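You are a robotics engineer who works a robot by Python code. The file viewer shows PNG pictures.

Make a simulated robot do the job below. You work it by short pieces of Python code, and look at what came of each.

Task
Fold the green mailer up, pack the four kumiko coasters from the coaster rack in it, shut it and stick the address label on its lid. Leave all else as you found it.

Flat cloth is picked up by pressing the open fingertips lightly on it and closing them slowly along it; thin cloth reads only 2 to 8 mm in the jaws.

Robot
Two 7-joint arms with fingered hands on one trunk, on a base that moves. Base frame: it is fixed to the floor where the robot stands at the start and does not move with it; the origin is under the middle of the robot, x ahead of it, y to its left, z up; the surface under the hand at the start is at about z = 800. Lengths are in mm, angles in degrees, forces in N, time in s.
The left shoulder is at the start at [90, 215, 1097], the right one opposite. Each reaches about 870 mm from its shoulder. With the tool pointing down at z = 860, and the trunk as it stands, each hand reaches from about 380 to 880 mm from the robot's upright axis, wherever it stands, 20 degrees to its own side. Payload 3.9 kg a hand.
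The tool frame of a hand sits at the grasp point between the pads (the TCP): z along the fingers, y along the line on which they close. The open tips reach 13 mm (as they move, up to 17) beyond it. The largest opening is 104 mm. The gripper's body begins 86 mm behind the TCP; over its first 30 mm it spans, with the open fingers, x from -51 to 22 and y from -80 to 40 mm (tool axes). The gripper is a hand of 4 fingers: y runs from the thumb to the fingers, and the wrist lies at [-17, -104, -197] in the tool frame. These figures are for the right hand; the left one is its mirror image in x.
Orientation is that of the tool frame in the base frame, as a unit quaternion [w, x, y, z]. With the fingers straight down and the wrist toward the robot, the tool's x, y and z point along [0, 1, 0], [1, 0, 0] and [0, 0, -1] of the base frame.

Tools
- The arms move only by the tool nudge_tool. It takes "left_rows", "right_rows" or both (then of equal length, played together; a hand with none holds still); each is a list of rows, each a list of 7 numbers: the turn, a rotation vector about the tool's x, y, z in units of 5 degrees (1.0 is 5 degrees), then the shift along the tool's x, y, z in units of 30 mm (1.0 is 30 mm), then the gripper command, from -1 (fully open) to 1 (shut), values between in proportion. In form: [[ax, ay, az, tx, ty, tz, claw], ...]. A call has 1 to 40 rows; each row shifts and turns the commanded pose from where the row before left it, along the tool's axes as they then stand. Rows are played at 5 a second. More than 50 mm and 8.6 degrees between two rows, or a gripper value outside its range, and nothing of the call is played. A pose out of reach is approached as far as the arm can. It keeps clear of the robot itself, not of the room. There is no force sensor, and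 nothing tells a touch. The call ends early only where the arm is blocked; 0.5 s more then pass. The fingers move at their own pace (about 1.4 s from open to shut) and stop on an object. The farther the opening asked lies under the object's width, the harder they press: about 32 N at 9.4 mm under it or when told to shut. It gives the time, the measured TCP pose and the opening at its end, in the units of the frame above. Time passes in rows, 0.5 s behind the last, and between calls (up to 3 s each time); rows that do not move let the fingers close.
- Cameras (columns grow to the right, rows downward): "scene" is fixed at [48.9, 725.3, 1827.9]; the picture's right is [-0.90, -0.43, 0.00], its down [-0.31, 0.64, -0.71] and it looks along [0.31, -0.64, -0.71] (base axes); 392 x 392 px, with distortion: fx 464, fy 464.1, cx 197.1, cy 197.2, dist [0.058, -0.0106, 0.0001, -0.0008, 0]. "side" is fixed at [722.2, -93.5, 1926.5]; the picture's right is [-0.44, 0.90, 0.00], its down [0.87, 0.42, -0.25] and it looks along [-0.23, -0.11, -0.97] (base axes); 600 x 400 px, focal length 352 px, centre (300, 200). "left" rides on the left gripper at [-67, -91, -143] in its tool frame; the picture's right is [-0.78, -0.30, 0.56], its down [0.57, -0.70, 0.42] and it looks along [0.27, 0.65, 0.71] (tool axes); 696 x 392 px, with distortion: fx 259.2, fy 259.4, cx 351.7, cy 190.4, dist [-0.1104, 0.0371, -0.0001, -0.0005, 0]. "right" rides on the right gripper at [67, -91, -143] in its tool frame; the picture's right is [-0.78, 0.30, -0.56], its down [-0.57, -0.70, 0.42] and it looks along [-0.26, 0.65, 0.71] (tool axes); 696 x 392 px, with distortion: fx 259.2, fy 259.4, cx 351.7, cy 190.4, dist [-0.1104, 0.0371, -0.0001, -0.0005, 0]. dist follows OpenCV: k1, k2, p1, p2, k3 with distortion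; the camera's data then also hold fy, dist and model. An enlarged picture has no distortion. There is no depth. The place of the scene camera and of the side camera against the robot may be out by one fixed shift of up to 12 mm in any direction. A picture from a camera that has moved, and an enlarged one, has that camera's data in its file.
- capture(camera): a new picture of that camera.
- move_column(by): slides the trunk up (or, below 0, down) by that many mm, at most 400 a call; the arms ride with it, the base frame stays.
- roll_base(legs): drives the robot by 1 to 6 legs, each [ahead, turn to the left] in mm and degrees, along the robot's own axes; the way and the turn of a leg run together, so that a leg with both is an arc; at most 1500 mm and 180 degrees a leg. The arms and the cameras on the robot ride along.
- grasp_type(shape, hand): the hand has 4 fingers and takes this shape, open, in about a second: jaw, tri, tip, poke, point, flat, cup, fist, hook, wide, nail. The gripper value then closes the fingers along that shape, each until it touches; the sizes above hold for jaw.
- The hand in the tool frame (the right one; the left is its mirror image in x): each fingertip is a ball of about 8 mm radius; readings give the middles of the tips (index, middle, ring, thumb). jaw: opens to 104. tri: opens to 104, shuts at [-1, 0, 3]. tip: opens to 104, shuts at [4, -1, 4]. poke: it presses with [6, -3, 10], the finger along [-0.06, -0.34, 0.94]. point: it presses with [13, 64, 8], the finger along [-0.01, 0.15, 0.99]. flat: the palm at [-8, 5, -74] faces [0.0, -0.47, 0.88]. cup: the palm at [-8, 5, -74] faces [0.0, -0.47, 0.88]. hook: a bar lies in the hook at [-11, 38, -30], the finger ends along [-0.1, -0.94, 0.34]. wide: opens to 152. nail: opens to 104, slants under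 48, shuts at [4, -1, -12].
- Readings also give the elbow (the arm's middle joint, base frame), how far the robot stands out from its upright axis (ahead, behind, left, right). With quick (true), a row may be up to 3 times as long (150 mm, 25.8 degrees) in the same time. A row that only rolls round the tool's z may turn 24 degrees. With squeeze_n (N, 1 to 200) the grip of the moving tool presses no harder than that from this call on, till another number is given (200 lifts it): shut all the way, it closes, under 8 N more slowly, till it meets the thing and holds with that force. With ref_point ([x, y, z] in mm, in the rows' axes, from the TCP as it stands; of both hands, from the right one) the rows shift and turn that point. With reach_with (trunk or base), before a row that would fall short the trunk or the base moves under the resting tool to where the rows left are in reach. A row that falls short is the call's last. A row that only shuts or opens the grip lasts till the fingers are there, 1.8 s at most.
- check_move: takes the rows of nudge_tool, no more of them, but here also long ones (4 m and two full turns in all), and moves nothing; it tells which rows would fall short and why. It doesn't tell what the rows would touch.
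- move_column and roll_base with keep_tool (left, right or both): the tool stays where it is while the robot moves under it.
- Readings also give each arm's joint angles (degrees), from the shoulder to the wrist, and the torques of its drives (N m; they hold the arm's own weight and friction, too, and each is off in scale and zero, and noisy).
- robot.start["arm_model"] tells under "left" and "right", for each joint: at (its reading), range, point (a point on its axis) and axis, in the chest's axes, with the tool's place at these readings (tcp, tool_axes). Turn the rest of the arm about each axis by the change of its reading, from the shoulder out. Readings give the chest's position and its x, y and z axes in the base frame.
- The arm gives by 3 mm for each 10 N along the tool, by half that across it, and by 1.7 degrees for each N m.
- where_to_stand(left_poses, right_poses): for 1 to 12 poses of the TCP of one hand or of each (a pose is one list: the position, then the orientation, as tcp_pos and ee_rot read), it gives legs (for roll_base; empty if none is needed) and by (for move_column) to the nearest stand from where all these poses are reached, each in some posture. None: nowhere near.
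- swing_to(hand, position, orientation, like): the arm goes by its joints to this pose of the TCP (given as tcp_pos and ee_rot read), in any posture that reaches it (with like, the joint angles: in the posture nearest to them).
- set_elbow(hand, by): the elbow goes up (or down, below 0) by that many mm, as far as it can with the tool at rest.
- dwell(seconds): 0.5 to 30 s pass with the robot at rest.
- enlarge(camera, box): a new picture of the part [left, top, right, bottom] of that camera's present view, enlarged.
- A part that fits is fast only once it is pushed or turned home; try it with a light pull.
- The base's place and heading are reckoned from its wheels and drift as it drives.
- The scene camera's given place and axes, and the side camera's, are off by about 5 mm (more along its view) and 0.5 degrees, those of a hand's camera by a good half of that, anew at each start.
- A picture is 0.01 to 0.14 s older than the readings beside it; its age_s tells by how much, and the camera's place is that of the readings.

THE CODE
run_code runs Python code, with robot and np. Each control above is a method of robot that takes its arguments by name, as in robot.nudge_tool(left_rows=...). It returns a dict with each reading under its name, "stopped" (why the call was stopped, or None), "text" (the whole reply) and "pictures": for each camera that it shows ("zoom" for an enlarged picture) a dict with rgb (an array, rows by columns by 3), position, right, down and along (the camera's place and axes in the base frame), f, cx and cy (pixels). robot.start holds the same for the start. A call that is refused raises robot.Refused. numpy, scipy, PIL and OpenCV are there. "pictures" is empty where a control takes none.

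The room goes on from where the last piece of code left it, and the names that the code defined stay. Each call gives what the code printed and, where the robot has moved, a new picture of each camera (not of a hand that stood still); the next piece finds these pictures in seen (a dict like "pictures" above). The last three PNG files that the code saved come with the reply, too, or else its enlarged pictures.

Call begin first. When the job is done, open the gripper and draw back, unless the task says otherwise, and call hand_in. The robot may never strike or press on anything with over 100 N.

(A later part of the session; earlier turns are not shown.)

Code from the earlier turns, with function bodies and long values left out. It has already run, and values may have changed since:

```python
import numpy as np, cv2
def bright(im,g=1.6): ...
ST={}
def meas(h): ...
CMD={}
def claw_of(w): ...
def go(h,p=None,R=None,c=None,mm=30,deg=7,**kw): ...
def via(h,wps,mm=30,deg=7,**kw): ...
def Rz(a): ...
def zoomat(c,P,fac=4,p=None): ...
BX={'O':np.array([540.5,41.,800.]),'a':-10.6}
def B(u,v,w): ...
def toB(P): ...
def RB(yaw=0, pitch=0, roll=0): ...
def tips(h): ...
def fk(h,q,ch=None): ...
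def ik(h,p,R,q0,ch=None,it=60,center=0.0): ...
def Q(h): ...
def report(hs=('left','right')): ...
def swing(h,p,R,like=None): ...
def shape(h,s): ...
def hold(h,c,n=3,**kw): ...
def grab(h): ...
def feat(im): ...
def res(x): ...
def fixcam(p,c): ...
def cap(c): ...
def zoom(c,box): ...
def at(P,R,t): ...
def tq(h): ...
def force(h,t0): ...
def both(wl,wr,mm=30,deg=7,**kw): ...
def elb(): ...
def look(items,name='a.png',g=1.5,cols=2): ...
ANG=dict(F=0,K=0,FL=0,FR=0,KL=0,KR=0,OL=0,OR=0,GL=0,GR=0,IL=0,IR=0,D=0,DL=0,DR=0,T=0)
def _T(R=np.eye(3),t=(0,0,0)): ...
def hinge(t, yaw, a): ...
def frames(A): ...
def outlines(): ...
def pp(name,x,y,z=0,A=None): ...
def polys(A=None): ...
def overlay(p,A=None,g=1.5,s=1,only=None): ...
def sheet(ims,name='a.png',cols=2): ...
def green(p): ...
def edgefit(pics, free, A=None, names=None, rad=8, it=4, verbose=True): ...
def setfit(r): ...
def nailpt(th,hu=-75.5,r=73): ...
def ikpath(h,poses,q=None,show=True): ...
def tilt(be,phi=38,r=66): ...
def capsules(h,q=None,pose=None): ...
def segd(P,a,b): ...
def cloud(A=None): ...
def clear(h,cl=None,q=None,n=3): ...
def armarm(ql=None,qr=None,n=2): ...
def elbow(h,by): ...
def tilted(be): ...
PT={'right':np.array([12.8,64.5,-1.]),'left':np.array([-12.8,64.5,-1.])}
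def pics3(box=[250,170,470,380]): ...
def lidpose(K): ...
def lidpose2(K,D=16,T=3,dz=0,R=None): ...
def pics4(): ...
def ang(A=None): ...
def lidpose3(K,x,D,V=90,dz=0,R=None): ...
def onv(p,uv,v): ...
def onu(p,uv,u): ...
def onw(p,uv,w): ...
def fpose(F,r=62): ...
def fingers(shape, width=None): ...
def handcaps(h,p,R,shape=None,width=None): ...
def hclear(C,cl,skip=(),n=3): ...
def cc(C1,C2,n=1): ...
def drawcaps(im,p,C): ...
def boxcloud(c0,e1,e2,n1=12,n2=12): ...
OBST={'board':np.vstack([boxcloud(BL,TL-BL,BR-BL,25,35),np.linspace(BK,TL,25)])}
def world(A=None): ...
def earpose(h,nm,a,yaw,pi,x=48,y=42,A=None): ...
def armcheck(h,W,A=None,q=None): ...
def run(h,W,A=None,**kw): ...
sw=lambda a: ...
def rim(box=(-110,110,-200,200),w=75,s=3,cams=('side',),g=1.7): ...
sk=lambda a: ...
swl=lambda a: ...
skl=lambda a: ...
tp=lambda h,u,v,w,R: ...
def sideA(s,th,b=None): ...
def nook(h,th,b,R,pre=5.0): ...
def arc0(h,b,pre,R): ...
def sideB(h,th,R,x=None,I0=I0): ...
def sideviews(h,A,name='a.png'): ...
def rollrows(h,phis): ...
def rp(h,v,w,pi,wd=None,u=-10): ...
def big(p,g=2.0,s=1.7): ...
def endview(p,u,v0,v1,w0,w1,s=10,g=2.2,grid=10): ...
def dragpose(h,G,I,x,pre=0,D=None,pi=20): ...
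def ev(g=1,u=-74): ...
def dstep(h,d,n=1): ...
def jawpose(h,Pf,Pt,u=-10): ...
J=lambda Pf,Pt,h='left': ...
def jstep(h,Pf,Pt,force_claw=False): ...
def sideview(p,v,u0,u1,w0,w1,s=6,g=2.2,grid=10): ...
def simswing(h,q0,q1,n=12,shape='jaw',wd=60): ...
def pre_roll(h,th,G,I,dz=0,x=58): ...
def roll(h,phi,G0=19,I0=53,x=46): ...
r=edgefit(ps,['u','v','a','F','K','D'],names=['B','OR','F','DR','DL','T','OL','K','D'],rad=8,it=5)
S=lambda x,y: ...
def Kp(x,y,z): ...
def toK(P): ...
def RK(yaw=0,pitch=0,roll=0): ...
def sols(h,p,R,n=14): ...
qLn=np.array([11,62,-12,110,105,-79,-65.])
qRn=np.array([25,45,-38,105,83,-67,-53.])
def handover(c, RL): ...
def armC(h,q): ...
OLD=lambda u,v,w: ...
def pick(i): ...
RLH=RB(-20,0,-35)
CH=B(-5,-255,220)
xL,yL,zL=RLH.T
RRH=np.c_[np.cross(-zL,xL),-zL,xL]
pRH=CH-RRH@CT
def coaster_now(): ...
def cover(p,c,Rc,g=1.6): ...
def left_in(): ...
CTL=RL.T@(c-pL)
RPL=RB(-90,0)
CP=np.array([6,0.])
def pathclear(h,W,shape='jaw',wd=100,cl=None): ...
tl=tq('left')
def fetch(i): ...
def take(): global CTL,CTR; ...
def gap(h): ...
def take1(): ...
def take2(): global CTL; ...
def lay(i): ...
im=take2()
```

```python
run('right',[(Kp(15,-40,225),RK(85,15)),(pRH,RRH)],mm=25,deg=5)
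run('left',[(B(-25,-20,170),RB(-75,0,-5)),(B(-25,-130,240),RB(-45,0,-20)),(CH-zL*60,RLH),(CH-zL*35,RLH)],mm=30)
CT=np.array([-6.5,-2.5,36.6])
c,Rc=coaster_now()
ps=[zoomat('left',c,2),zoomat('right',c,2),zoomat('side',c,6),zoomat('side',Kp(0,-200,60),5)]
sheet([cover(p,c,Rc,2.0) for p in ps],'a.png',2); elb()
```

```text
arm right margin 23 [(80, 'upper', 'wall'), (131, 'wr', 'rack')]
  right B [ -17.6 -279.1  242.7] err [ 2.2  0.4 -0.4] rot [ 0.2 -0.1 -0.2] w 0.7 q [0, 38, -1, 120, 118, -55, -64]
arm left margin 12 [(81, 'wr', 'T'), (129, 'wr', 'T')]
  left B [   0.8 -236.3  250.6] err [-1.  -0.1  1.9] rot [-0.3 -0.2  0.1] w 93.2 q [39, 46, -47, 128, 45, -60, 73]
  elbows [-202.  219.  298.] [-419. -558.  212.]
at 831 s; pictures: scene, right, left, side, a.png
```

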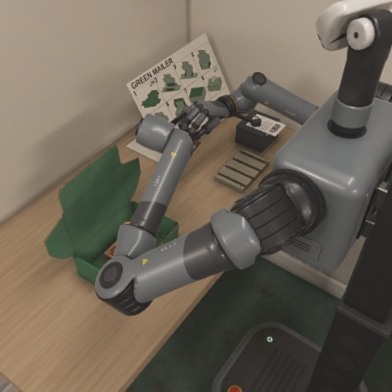

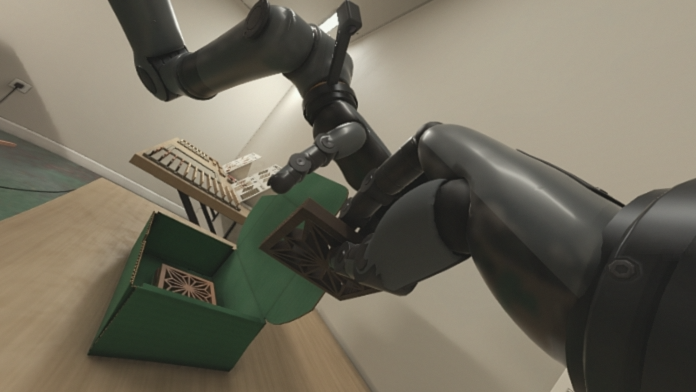

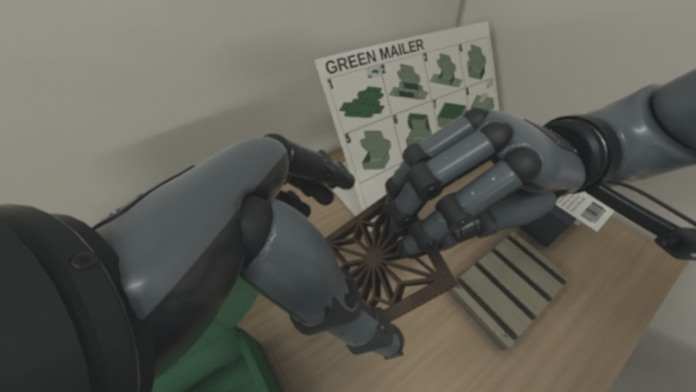

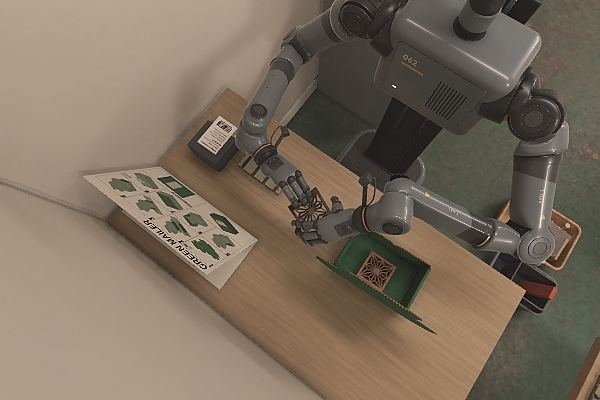

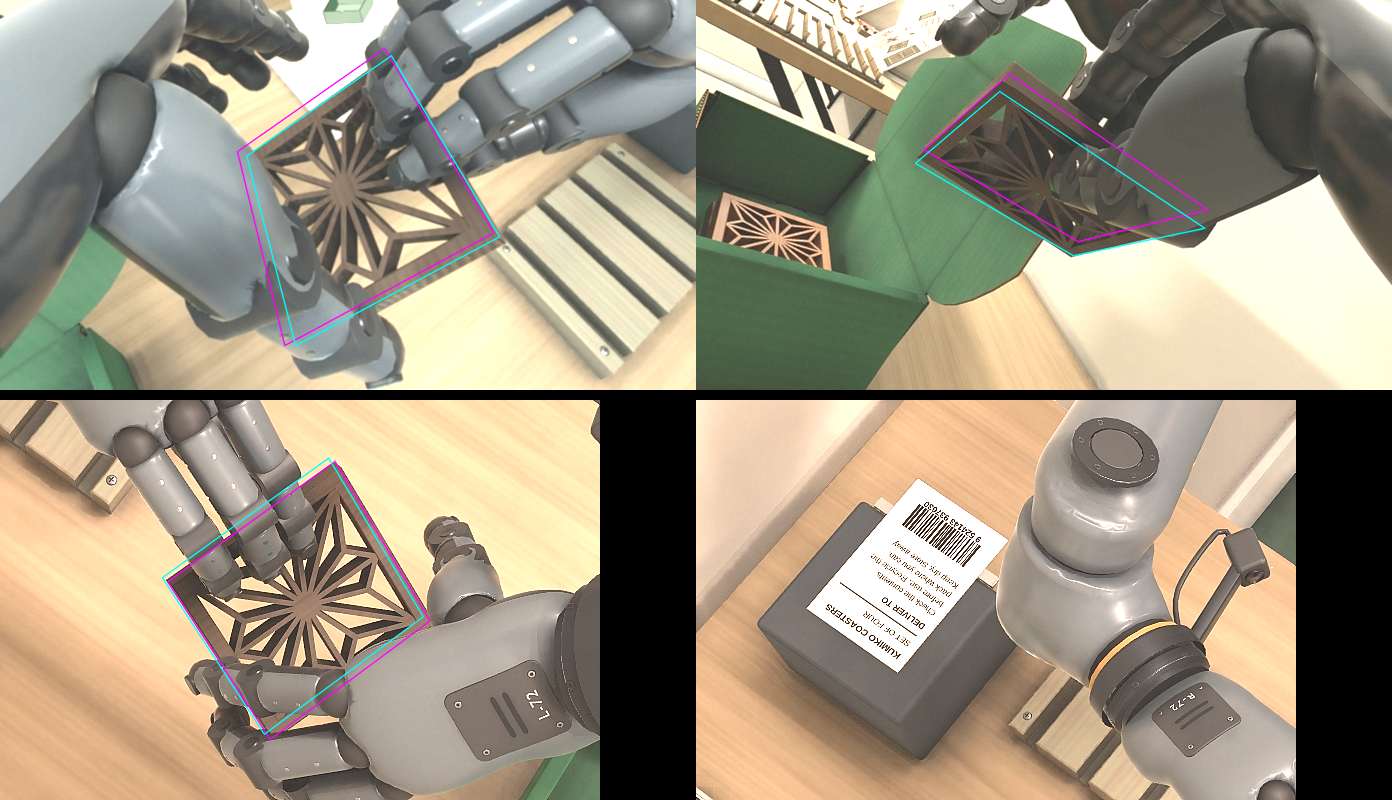

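```python
print(np.round(ST['left_fingertips'],1).tolist(),gap('left'))
shape('left','jaw'); print(np.round(ST['left_fingertips'],1).tolist(),gap('left'))
assert gap('left')>99 and ST['left_fingertips'][3][1]<-57
take1(); im=take2()
sheet([im]+lay(3),'b.png',2)
```

```text
[[-11.6, 59.5, 3.1], [11.7, 59.5, 4.1], [34.7, 60.1, -0.6], [0.0, -60.6, 0.9]] 104.1
[[-11.6, 59.5, 3.1], [11.7, 59.5, 4.1], [34.7, 60.1, -0.6], [0.0, -60.6, 0.9]] 104.1
tips [[-11.4, 61.3, 2.7], [11.9, 61.4, 3.8], [34.9, 62.0, -0.7], [0.5, -58.8, 1.4]]
86.7 [[-10.9, 49.7, 4.0], [10.8, 50.0, 3.4], [34.0, 50.4, 0.1], [1.7, -52.9, 3.3]]
[-0.2 -3.1  0.3]
arm left margin 15 [(20, 'wr', 'T'), (21, 'wr', 'T')]
  left B [ 6.1 -3.7 52.2] err [-0.1 -0.6 -0.3] rot [-0.4 -0.1 -0. ] w 84.6 q [31, 65, -48, 108, 95, -55, -53]
  left B [ 6.1 -3.2 36.2] err [-0.2 -0.7  2. ] rot [-0.5 -0.3  0.1] w 84.5 q [30, 63, -49, 106, 95, -54, -55]
[-0.1  0.3  5.2]
at 852 s; pictures: scene, right, left, side, b.png
```

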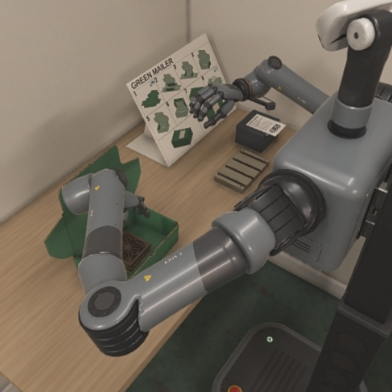

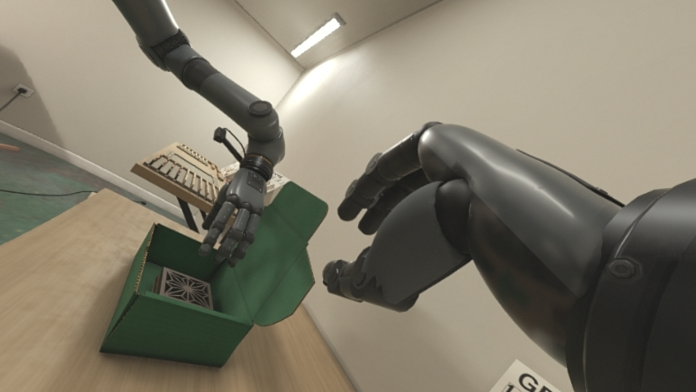

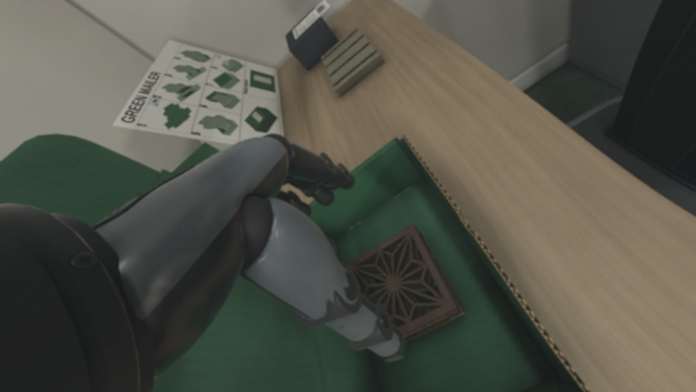

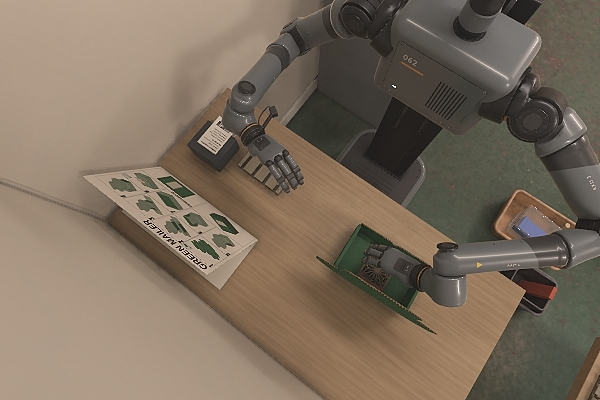

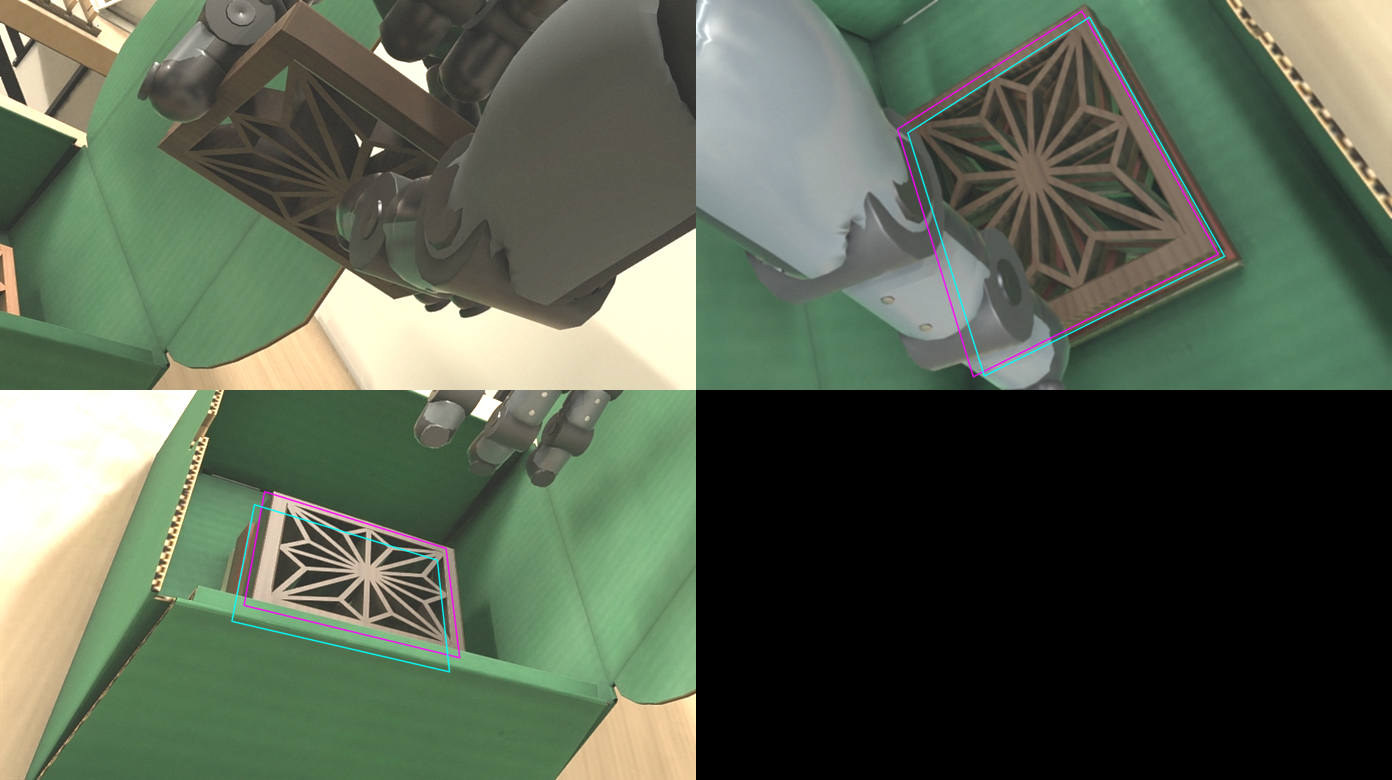

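```python
zb=zoomat('left',OLD(215,-560,110),4)
run('left',[(B(-30,120,170),RB(-90,15)),(B(-10,260,170),RB(-90,30))],mm=35)
run('right',[(B(-60,-260,330),RB(40,25))],mm=30); elb()
ps=pics4()
r=edgefit(ps,['u','v','a','F','K','D','T','DL','DR'],names=['B','OR','F','DR','DL','T','OL','K','D'],rad=8,it=5); setfit(r); print(BX,{k:round(float(v),1) for k,v in ANG.items()})
print(pp('T',0,0).round(1),pp('T',70,0).round(1),pp('DL',67,-90).round(1))
sheet([big(zb,1.5,1),overlay(zoomat('scene',B(50,0,150),3),g=1.5),overlay(cap('left'),g=1.6),overlay(cap('right'),g=1.5)],'a.png',2)
```

```text
arm left margin 11 [(150, 'wr', 'DL'), (246, 'wr', 'table')]
  left B [-11.  259.8 168.5] err [-1.  -0.2 -1.5] rot [-0.2 -0.4  0.1] w 103.8 q [18, 77, -20, 66, 146, -97, -100]
arm right margin -158 [(83, 'upper', 'wall')]
right hand would fall short: row 4, 5, 6 (row 4: joint 4 at its end (1 is at the shoulder); short by 14.0 mm and 7.0 degrees; another posture of the arm reaches the last pose; with reach_with the robot looks for a place from which the rows are in reach)
right fingertips at the last pose, as now bent (base frame): [[482.0, -141.0, 1137.0], [494.0, -157.0, 1137.0], [503.0, -175.0, 1140.0], [451.0, -171.0, 1118.0]]
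Traceback (most recent call last):
  File "code160", line 3, in <module>
    run('right',[(B(-60,-260,330),RB(40,25))],mm=30); elb()
    ~~~^^^^^^^^^^^^^^^^^^^^^^^^^^^^^^^^^^^^^^^^^^^^^
  File "code56", line 14, in run
    if not t.startswith('every'): print(t); raise RuntimeError('not in reach')
                                            ^^^^^^^^^^^^^^^^^^^^^^^^^^^^^^^^^^
RuntimeError: not in reach
at 855 s; pictures: scene, left, side, 1418_zoom.png
```

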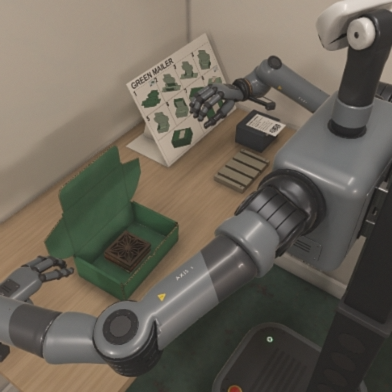

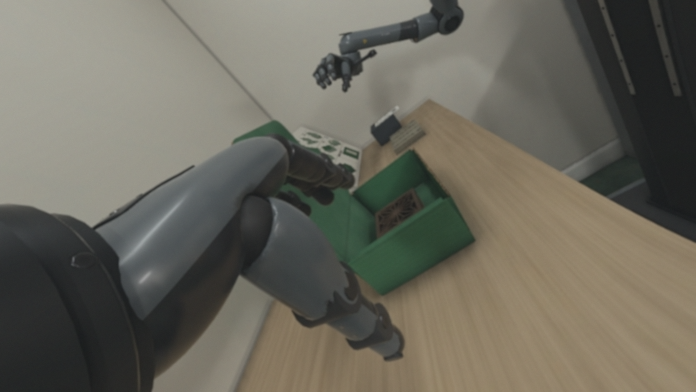

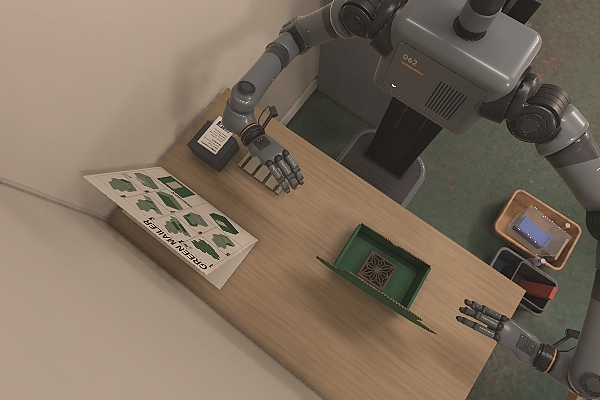

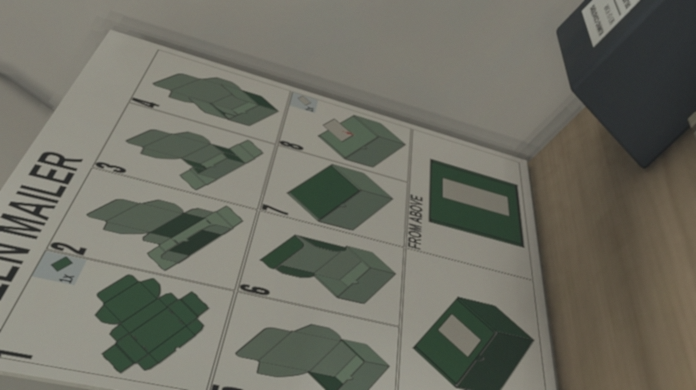

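```python
ps=pics4()
r=edgefit(ps,['u','v','a','F','K','D','T','DL','DR'],names=['B','OR','F','DR','DL','T','OL','K','D'],rad=8,it=5); setfit(r); print(BX,{k:round(float(v),1) for k,v in ANG.items()})
print(pp('T',0,0).round(1),pp('T',70,0).round(1),pp('DL',67,-90).round(1))
OBST['rack']=np.array([Kp(x,y,20) for x in np.linspace(-55,55,8) for y in np.linspace(-160,15,12)])
def flappose(h,phi,yaw=None,pi=35,x=88,d=52,A=None):
    s='L' if h=='left' else 'R';g=1 if h=='left' else -1
    A=dict(A or ANG,**{'D'+s:phi});P=pp('D'+s,d,-g*x,-9.5,A)
    yaw=np.interp(phi,[0,60,135],[80,75,55]) if yaw is None else yaw
    R=RB(-g*yaw,pi);return at(B(*P),R,PT[h]),R,A
def bracepose(h,v,A=None,x=30,pi=10,ro=20):
    g=1 if h=='right' else -1;R=RB(0,pi,g*ro);return at(B(*pp('T',x,v,0,A)),R,(0,0,3)),R
for hh,o,v in (('left','right',55),('right','left',-55)):
    pb,Rb=bracepose(o,v); qb,e=ik(o,pb,Rb,qRn if o=='right' else qLn,None,120,0.1); Cb=handcaps(o,pb,Rb,'jaw',3)
    print('brace',o,toB(pb).round(),qb.round(),round(e),toB(fk(o,qb)[2][3]).round(),hclear(Cb,world(),n=9)[3:])
    q=qLn if hh=='left' else qRn
    for phi in (-20,0,45,90,120,138):
        p,R,A=flappose(hh,phi);q,e=ik(hh,p,R,q,None,80,0.1);C=handcaps(hh,p,R,'point')
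        print('  ',phi,toB(p).round(),q.round(),round(e),hclear(C,world(A),skip=[('I2','DL'),('I2','DR')],n=2),cc(C,Cb),hclear(armC(hh,q),world(A),n=1))
sheet([overlay(zoomat('scene',B(50,0,150),3),g=1.5),overlay(zoomat('side',B(50,0,150),3),g=1.5),overlay(cap('left'),g=1.6),overlay(cap('right'),g=1.5)],'a.png',2)
```

```text
fit {'u': 0.4, 'v': -0.4, 'a': 0.0, 'F': -0.3, 'K': 0.1, 'D': 2.2, 'T': -7.3, 'DL': -2.7, 'DR': -2.5} n [24, 207, 223, 307] med 0.7
{'O': array([559.3,  90.2, 800. ]), 'a': np.float64(-7.215195397337432)} {'F': 85.3, 'K': 85.5, 'FL': 90.0, 'FR': 90.0, 'KL': 90.0, 'KR': 90.0, 'OL': 90.0, 'OR': 90.0, 'GL': 88.0, 'GR': 87.0, 'IL': 92.0, 'IR': 93.0, 'D': 5.1, 'DL': -2.7, 'DR': -2.5, 'T': -4.3}
[ 81.2   0.  227.3] [ 85.7   0.  297.1] [ 85.  176.2 168.3]
brace right [ 83.  54. 260.] [ 66.   7. -65.  89.  18. -76.  91.] 0 [-157. -351.  334.] [(2, 'R2', 'T'), (3, 'I1', 'T'), (4, 'M1', 'T'), (5, 'R1', 'T'), (6, 'R0', 'T'), (7, 'T1', 'T')]
   -20 [112. 209. 129.] [  41.   47.   -0.   34.  109. -102.  -97.] 0 [(-11, 'I1', 'DL'), (-3, 'I0', 'DL')] [(116, 'I1', 'I2')] [(177, 'fore', 'DL')]
   0 [ 95. 215. 129.] [  34.   49.    1.   43.  113. -100.  -94.] 0 [(-4, 'I1', 'DL'), (1, 'I0', 'DL')] [(120, 'I1', 'I2')] [(179, 'fore', 'DL')]
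   45 [ 52. 207. 128.] [ 14.  49.  10.  69. 116. -93. -84.] 0 [(3, 'I1', 'DL'), (14, 'I0', 'DL')] [(118, 'I1', 'T2')] [(187, 'wr', 'table')]
   90 [ 21. 172. 128.] [ -2.  42.  18.  93. 111. -81. -74.] 0 [(7, 'I1', 'DL'), (23, 'I0', 'DL')] [(101, 'I1', 'T2')] [(176, 'upper', 'table')]
   120 [ 16. 143. 128.] [ -8.  36.  20. 105. 103. -72. -66.] 0 [(8, 'I1', 'DL'), (25, 'I0', 'DL')] [(85, 'I1', 'T2')] [(155, 'upper', 'table')]
   138 [ 21. 127. 128.] [-10.  33.  19. 110.  97. -68. -62.] 0 [(8, 'I1', 'DL'), (24, 'I0', 'DL')] [(75, 'I0', 'T2')] [(146, 'upper', 'table')]
brace left [ 83. -54. 260.] [ 24.  54. -29. 130.  31. -69.  68.] 0 [-269.  273.  292.] [(2, 'R2', 'T'), (3, 'I1', 'T'), (4, 'M1', 'T'), (5, 'R1', 'T'), (6, 'R0', 'T'), (7, 'T1', 'T')]
   -20 [ 112. -209.  129.] [ 34.  24. -20.  78.  99. -67. -68.] 0 [(-11, 'I1', 'DR'), (-3, 'I0', 'DR')] [(116, 'I1', 'I2')] [(91, 'wr', 'board')]
   0 [  95. -215.  129.] [ 30.  25. -18.  83.  97. -68. -67.] 0 [(-4, 'I1', 'DR'), (1, 'I0', 'DR')] [(120, 'I1', 'I2')] [(106, 'wr', 'board')]
   45 [  52. -207.  128.] [ 20.  27. -19.  99.  92. -61. -59.] 0 [(4, 'I1', 'DR'), (14, 'I0', 'DR')] [(118, 'I1', 'T2')] [(135, 'fore0', 'printer')]
   90 [  21. -172.  128.] [ 12.  29. -27. 113.  76. -47. -44.] 0 [(8, 'I1', 'DR'), (23, 'I0', 'DR')] [(101, 'I1', 'T2')] [(136, 'upper', 'table')]
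   120 [  16. -143.  128.] [  9.  27. -34. 117.  55. -39. -27.] 0 [(8, 'I1', 'DR'), (25, 'I0', 'DR')] [(85, 'I1', 'T2')] [(126, 'upper', 'table')]
   138 [  21. -127.  128.] [  9.  24. -37. 116.  44. -36. -18.] 0 [(8, 'I1', 'DR'), (24, 'I0', 'DR')] [(75, 'I0', 'T2')] [(120, 'upper', 'table')]
at 855 s; pictures: a.png
```

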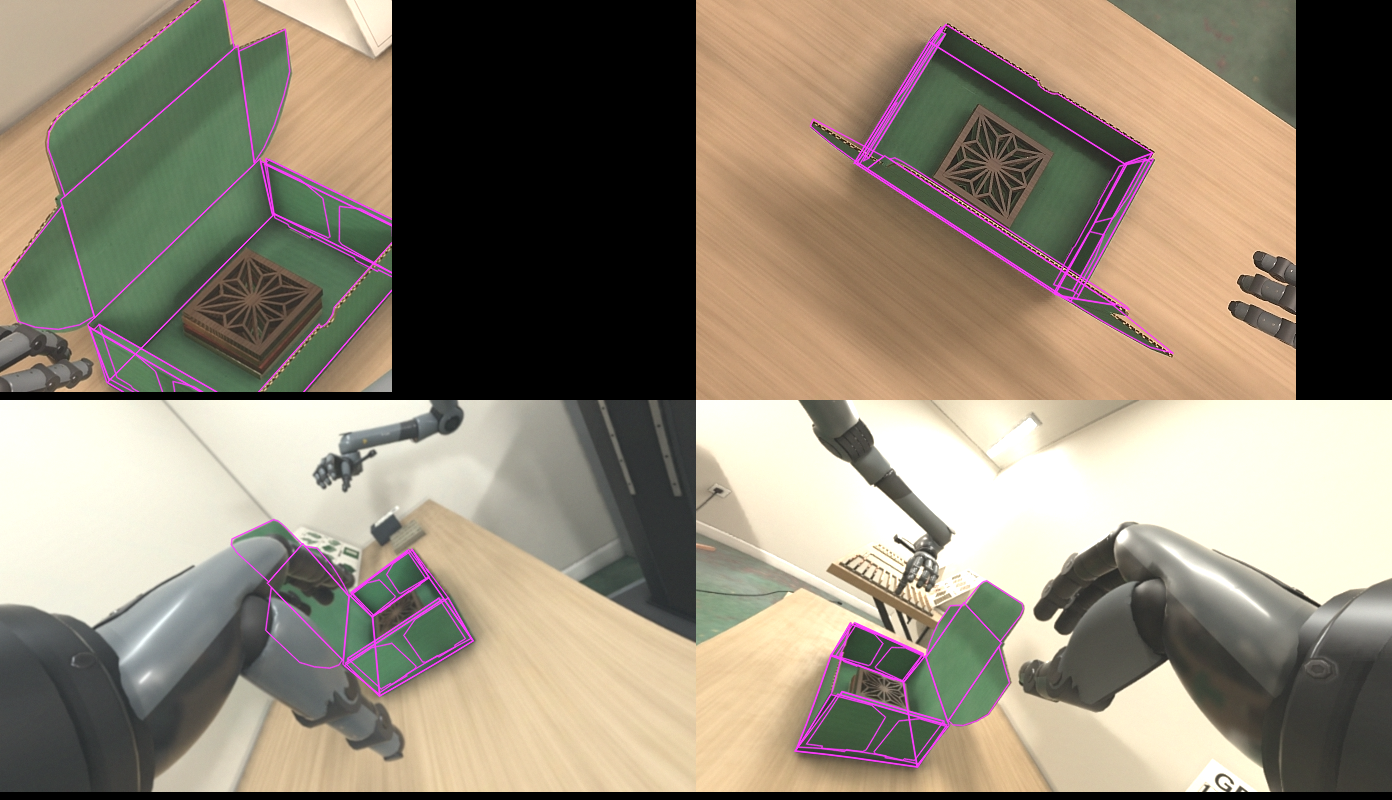

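```python
pb,Rb=bracepose('right',55)
up=-Rb[:,2]*0+np.array([0,0,1.])
hold('right',claw_of(44),2,verbose=False)
W=[(B(35,-210,320),RB(45,25,5)),(B(70,-60,340),RB(15,14,15)),(pb+up*72+Rz(BX['a'])@[2,0,0],Rb)]
print(pathclear('right',W,'jaw',44)); run('right',W,mm=30)
e=meas('right')[0]-CMD['right'][0]
go('right',pb-e,mm=12); print(toB(tips('right')).round(1).tolist())
hold('right',1.0,6,squeeze_n=25); print(toB(tips('right')).round(1).tolist())
shape('left','point'); print(np.round(ST['left_fingertips'],1).tolist()); elb()
ps=pics4()
r=edgefit(ps,['u','v','a','K','D','T','DL','DR'],names=['B','OR','F','DR','DL','T','OL','K','D'],rad=8,it=5); setfit(r)
sheet([overlay(zoomat('scene',B(50,0,180),3),g=1.5),overlay(zoomat('side',B(50,0,150),3),g=1.5),overlay(cap('left'),g=1.6),overlay(cap('right'),g=1.5)],'a.png',2)
```

```text
[(31, 'T2', 'T'), (33, 'M2', 'T')]
arm right margin 12 [(133, 'upper', 'wall'), (182, 'fore', 'T')]
  right B [ 84.2  54.4 333.4] err [-0.4  0.4  1.4] rot [0.2 0.3 0.1] w 43.8 q [75, 9, -61, 91, 28, -80, 91]
  right B [ 84.7  54.7 258.4] err [ 1.6  1.1 -0.1] rot [0.1 0.2 0. ] w 43.8 q [69, 9, -68, 89, 22, -74, 94]
[[113.8, 64.1, 262.1], [116.0, 45.7, 255.8], [116.5, 24.9, 250.9], [55.3, 54.9, 249.7]]
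  right B [ 84.9  54.8 258. ] err [ 1.8  1.2 -0.5] rot [0.3 0.2 0.2] w 0.1 q [69, 9, -68, 89, 22, -74, 94]
[[90.1, 62.6, 258.2], [91.2, 45.4, 252.2], [90.3, 26.5, 249.2], [77.2, 55.4, 255.0]]
[[-12.5, 63.4, 0.8], [10.5, -6.8, -54.2], [30.0, -11.4, -55.1], [-20.7, 32.1, -27.3]]
  elbows [-313.  334.  385.] [-149. -356.  349.]
fit {'u': -0.3, 'v': 0.5, 'a': -0.4, 'K': -0.2, 'D': 1.7, 'T': -3.8, 'DL': -0.8, 'DR': 1.1} n [31, 34, 153, 261] med 0.64
at 866 s; pictures: scene, right, left, side, a.png
```

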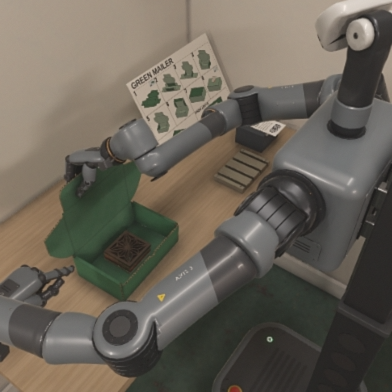

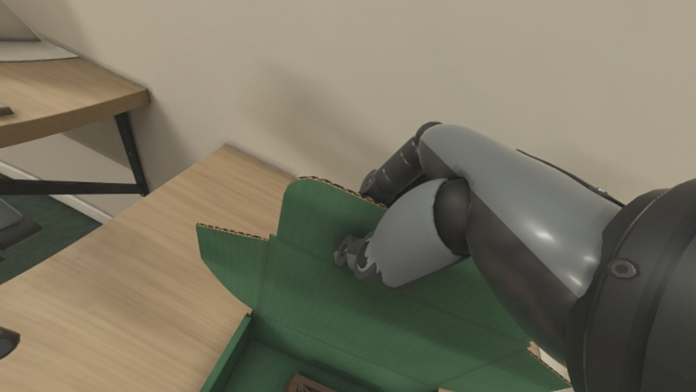

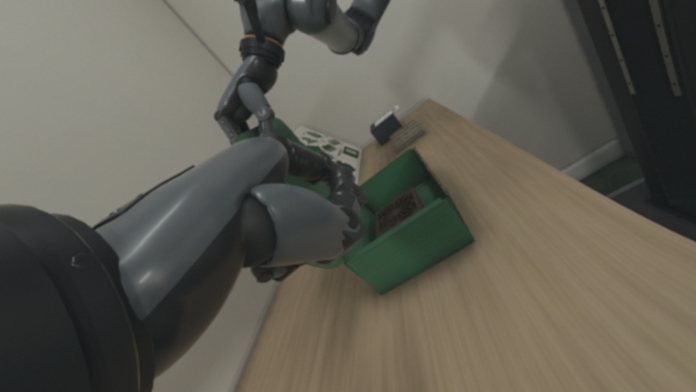

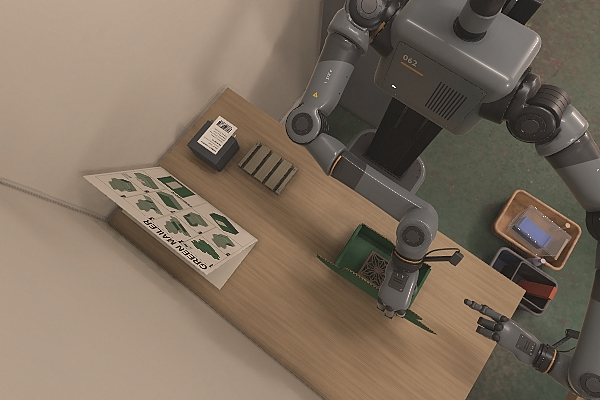

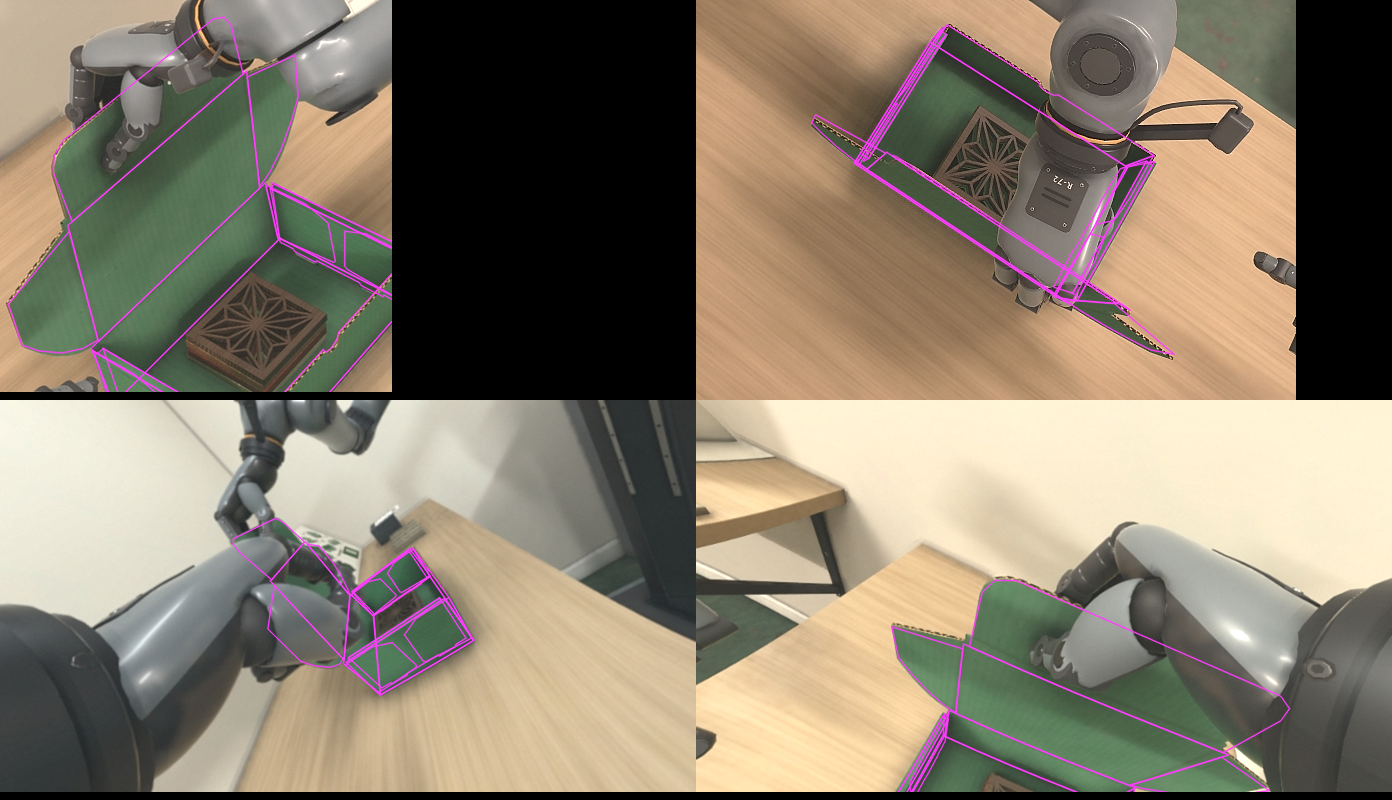

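```python
PT['left']=np.array([-12.5,63.4,0.8])
go('right',CMD['right'][0]+[0,0,-1.5],verbose=False)
R_=RB(-80,25)
W=[(at(B(60,225,166),R_,PT['left']),R_),(at(B(105,212,166),R_,PT['left']),R_),(at(B(105,163,166),R_,PT['left']),R_)]
print(pathclear('left',W,'point')); run('left',W,mm=25); tl=tq('left')
via('left',[flappose('left',ph,pi=25)[:2] for ph in (0,15,30,45,60,75,90)],mm=8,deg=4); print(force('left',tl).round(1),toB(tips('left'))[0].round(1))
ps=pics4()
r=edgefit(ps,['u','v','a','K','D','T','DL'],A=dict(ANG,DL=90),names=['B','OR','F','DR','DL','T','OL','K','D'],rad=10,it=5)
sheet([overlay(zoomat('scene',B(50,0,180),3),r[2],g=1.5),overlay(zoomat('side',B(50,0,150),3),r[2],g=1.5),overlay(cap('left'),r[2],g=1.6),overlay(cap('right'),r[2],g=1.5)],'a.png',2)
```

```text
[(8, 'I0', 'DL'), (14, 'I2', 'DL')]
arm left margin -2054 [(198, 'fore', 'DL'), (232, 'wr', 'table')]
left hand would fall short: row 4 (row 4: the arm is stretched; short by 7.0 mm and 0.0 degrees; another posture of the arm reaches the last pose; with reach_with the robot looks for a place from which the rows are in reach)
left fingertips at the last pose, as now bent (base frame): [[683.0, 241.0, 962.0], [702.0, 327.0, 987.0], [721.0, 332.0, 990.0], [674.0, 279.0, 976.0]]
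Traceback (most recent call last):
  File "code163", line 5, in <module>
    print(pathclear('left',W,'point')); run('left',W,mm=25); tl=tq('left')
                                        ~~~^^^^^^^^^^^^^^^^
  File "code56", line 14, in run
    if not t.startswith('every'): print(t); raise RuntimeError('not in reach')
                                            ^^^^^^^^^^^^^^^^^^^^^^^^^^^^^^^^^^
RuntimeError: not in reach
at 866 s; pictures: scene, side
```

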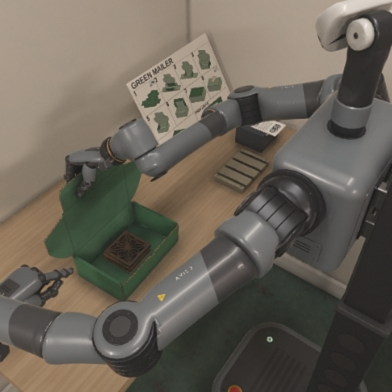

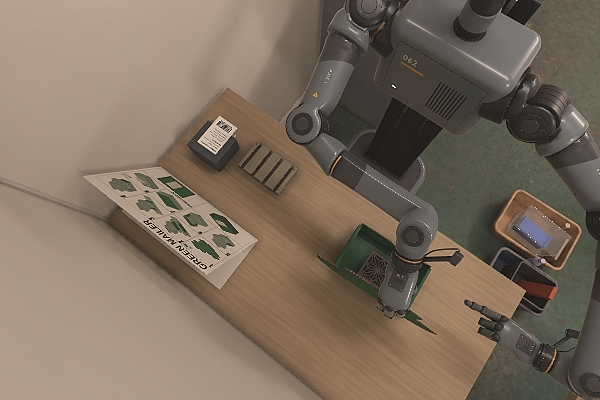

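```python
R_=RB(-78,12)
W=[(at(B(50,205,166),R_,PT['left']),R_),(at(B(104,197,166),R_,PT['left']),R_),(at(B(104,163,166),R_,PT['left']),R_)]
print(pathclear('left',W,'point')); run('left',W,mm=22); tl=tq('left')
FP=lambda h,ph,**k: flappose(h,ph,pi=float(np.interp(ph,[0,90],[12,28])),**k)[:2]
W=[FP('left',ph) for ph in (0,15,30,45,60,75,90)]
run('left',W,mm=8,deg=4); print(force('left',tl).round(1),toB(tips('left'))[0].round(1))
ps=pics4()
r=edgefit(ps,['u','v','a','K','D','T','DL'],A=dict(ANG,DL=90),names=['B','OR','F','DR','DL','T','OL','K','D'],rad=10,it=5)
sheet([overlay(zoomat('scene',B(50,0,180),3),r[2],g=1.5),overlay(zoomat('side',B(50,0,150),3),r[2],g=1.5),overlay(cap('left'),r[2],g=1.6),overlay(cap('right'),r[2],g=1.5)],'a.png',2)
```

```text
[(6, 'I0', 'DL'), (9, 'I1', 'DL')]
arm left margin 25 [(185, 'fore', 'DL'), (207, 'fore', 'DL')]
  left B [102.9 226.4 152.5] err [-0.4 -0.1 -1.1] rot [ 0.2 -0.1  0.3] w 0.0 q [36, 70, -30, 66, 124, -80, -82]
arm left margin 29 [(179, 'wr', 'DL'), (181, 'wr', 'DL')]
  left B [ 16.7 174.7 133.7] err [-0.7 -0.8 -1.5] rot [-0.1 -0.1  0.1] w 0.0 q [-3, 76, -7, 94, 142, -59, -85]
[2.5 2.2 0.6] [ 26.6 119.3 162.7]
fit {'u': -3.4, 'v': -4.7, 'a': 1.5, 'K': -1.9, 'D': 4.5, 'T': -12.2, 'DL': -10.1} n [42, 54, 63] med 1.13
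at 872 s; pictures: scene, left, side, a.png
```

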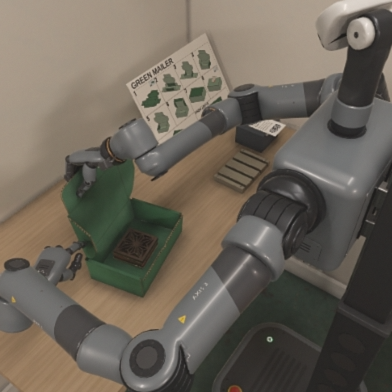

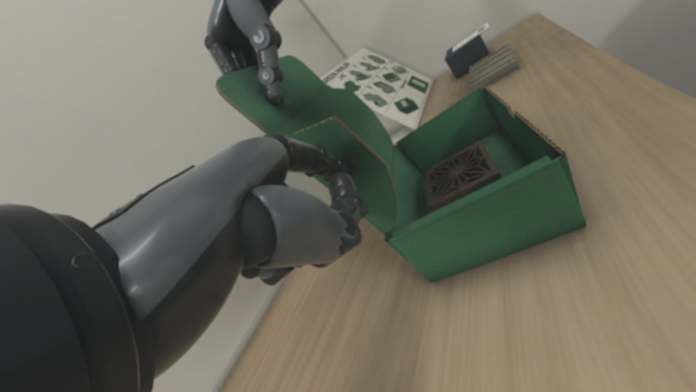

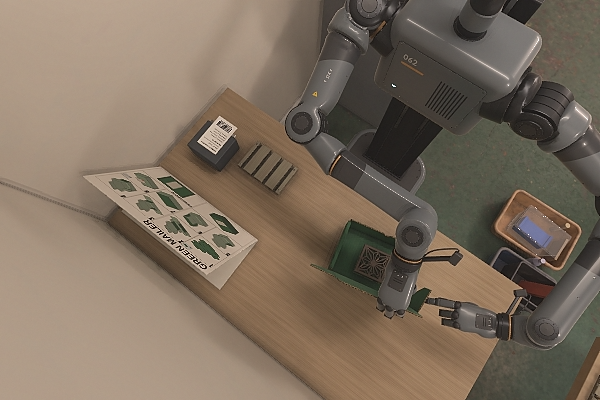

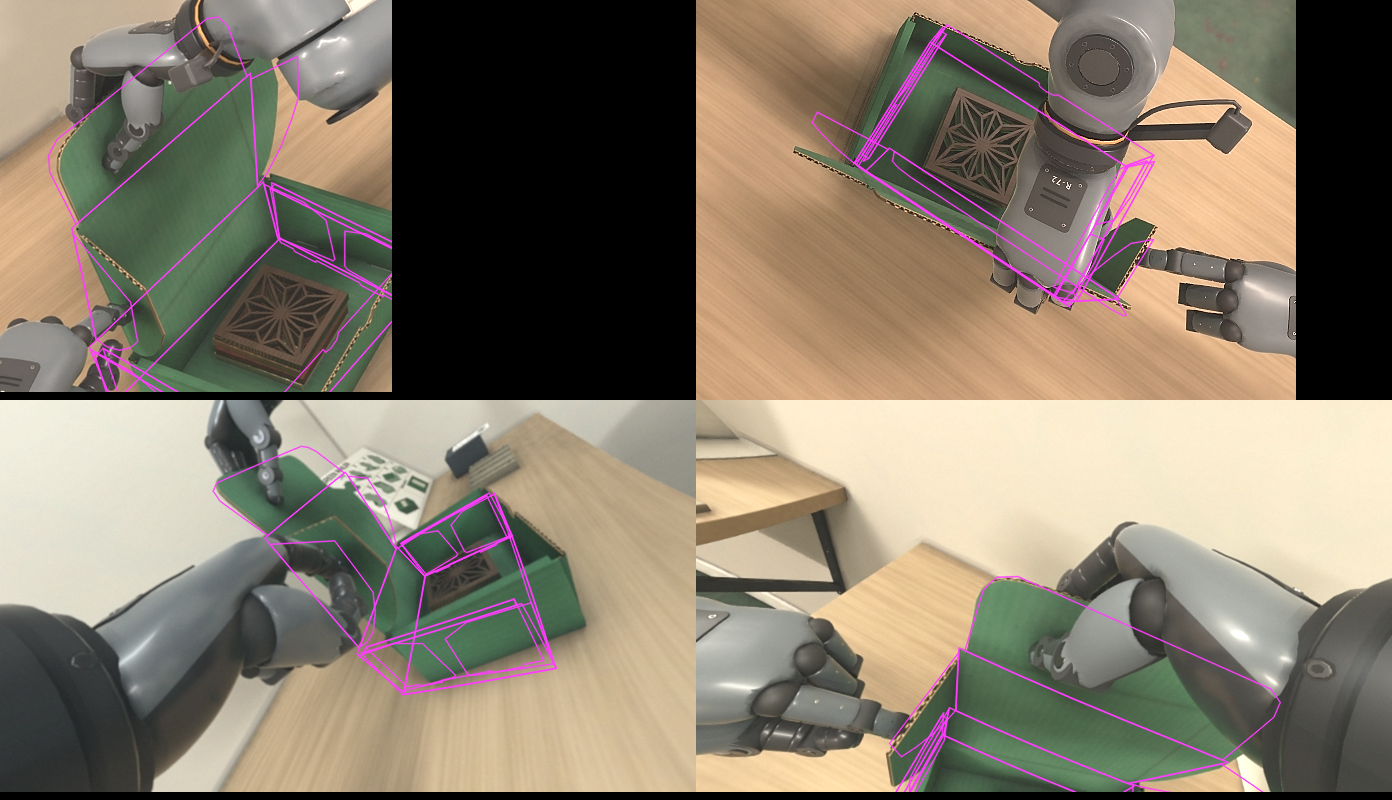

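```python
ps=pics4()
sd=zoomat('side',B(50,0,150),3); lf=cap('left'); sc=zoomat('scene',B(50,0,180),3)
for nm,uv,w in (('FR top',(915-696,14),77),('coaster FR',(952-696,87),37),('coaster BR',(928-696,172),37)): print(nm,np.round(onw(sd,uv,w),1))
for nm,uv,w in (('FL bot',(585,627-400),0),('BL bot',(433,680-400),0),('FL top',(565,553-400),77),('FR top',(488,489-400),77)): print(nm,np.round(onw(lf,uv,w),1))
sheet([bright(zoomat('left',B(0,100,60),2)['rgb'],1.6),bright(zoomat('scene',B(0,0,80),4)['rgb'],1.6)],'a.png',2)
```

```text
FR top [ -74.7 -149.8   77. ]
coaster FR [-40.3 -77.8  37. ]
coaster BR [ 47.  -53.9  37. ]
FL bot [-107.8   83.9    0. ]
BL bot [ 40.1 106.9   0. ]
FL top [-115.4   79.2   77. ]
FR top [ -77.6 -143.1   77. ]
at 872 s; pictures: a.png
```

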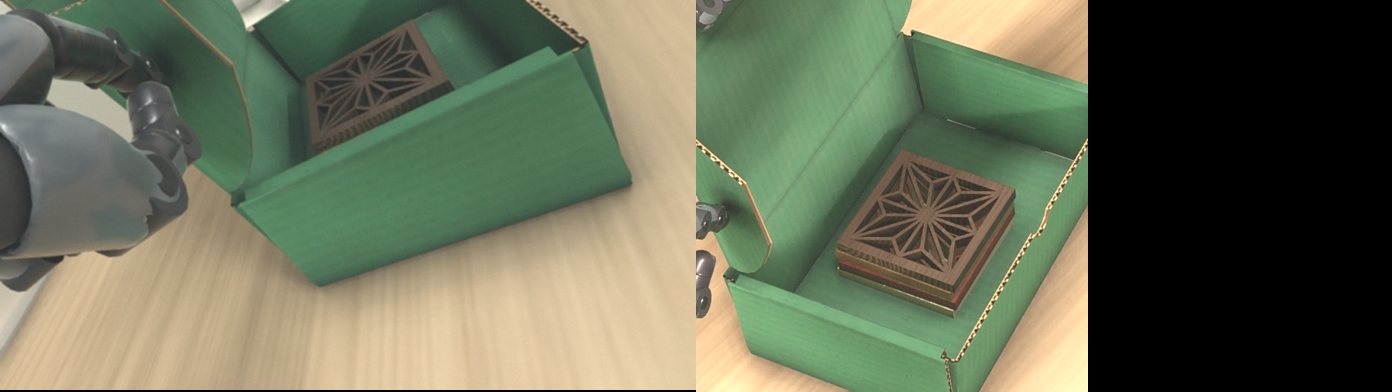

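```python
via('left',[FP('left',ph) for ph in (70,50,30)]+[(at(B(60,205,166),RB(-70,15),PT['left']),RB(-70,15))],mm=12,deg=5,verbose=False)
hold('right',claw_of(50),4,verbose=False)
go('right',CMD['right'][0]+[0,0,75],mm=15)
BX['O']=B(-11,-23,0); BX['a']+=9.5
ANG.update(DL=35,D=2,T=-3,K=85.5)
ps=pics4()
r=edgefit(ps,['u','v','a','K','D','T','DL'],names=['B','OR','F','DR','DL','T','OL','K','D'],rad=18,it=6); setfit(r)
r=edgefit(ps,['u','v','a','K','D','T','DL','F'],names=['B','OR','F','DR','DL','T','OL','K','D'],rad=6,it=4); setfit(r); print(BX,{k:round(float(v),1) for k,v in ANG.items()})
def ov4(A=None,name='a.png'):
    sheet([overlay(zoomat('scene',B(30,0,130),3),A,g=1.5),overlay(zoomat('side',B(30,0,130),3),A,g=1.5),overlay(cap('left'),A,g=1.6),overlay(cap('right'),A,g=1.5)],name,2)
ov4()
```

```text
right B [ 84.2  53.4 333.9] err [ 1.2 -0.2  1.9] rot [0.4 0.2 0.3] w 49.1 q [76, 10, -61, 91, 28, -80, 91]
fit {'u': 5.1, 'v': 25.7, 'a': -11.3, 'K': -0.2, 'D': -0.7, 'T': 3.3, 'DL': 7.5} n [106, 78, 100, 307] med 0.66
fit {'u': 0.1, 'v': -0.0, 'a': -0.0, 'K': -0.0, 'D': 0.0, 'T': -0.0, 'DL': 0.0, 'F': -0.2} n [111, 78, 101, 307] med 0.69
{'O': array([549.5,  95.2, 800. ]), 'a': np.float64(-9.407617588587241)} {'F': 85.1, 'K': 85.3, 'FL': 90.0, 'FR': 90.0, 'KL': 90.0, 'KR': 90.0, 'OL': 90.0, 'OR': 90.0, 'GL': 88.0, 'GR': 87.0, 'IL': 92.0, 'IR': 93.0, 'D': 1.3, 'DL': 42.5, 'DR': -1.4, 'T': 0.3}
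at 879 s; pictures: scene, right, left, side, a.png
```

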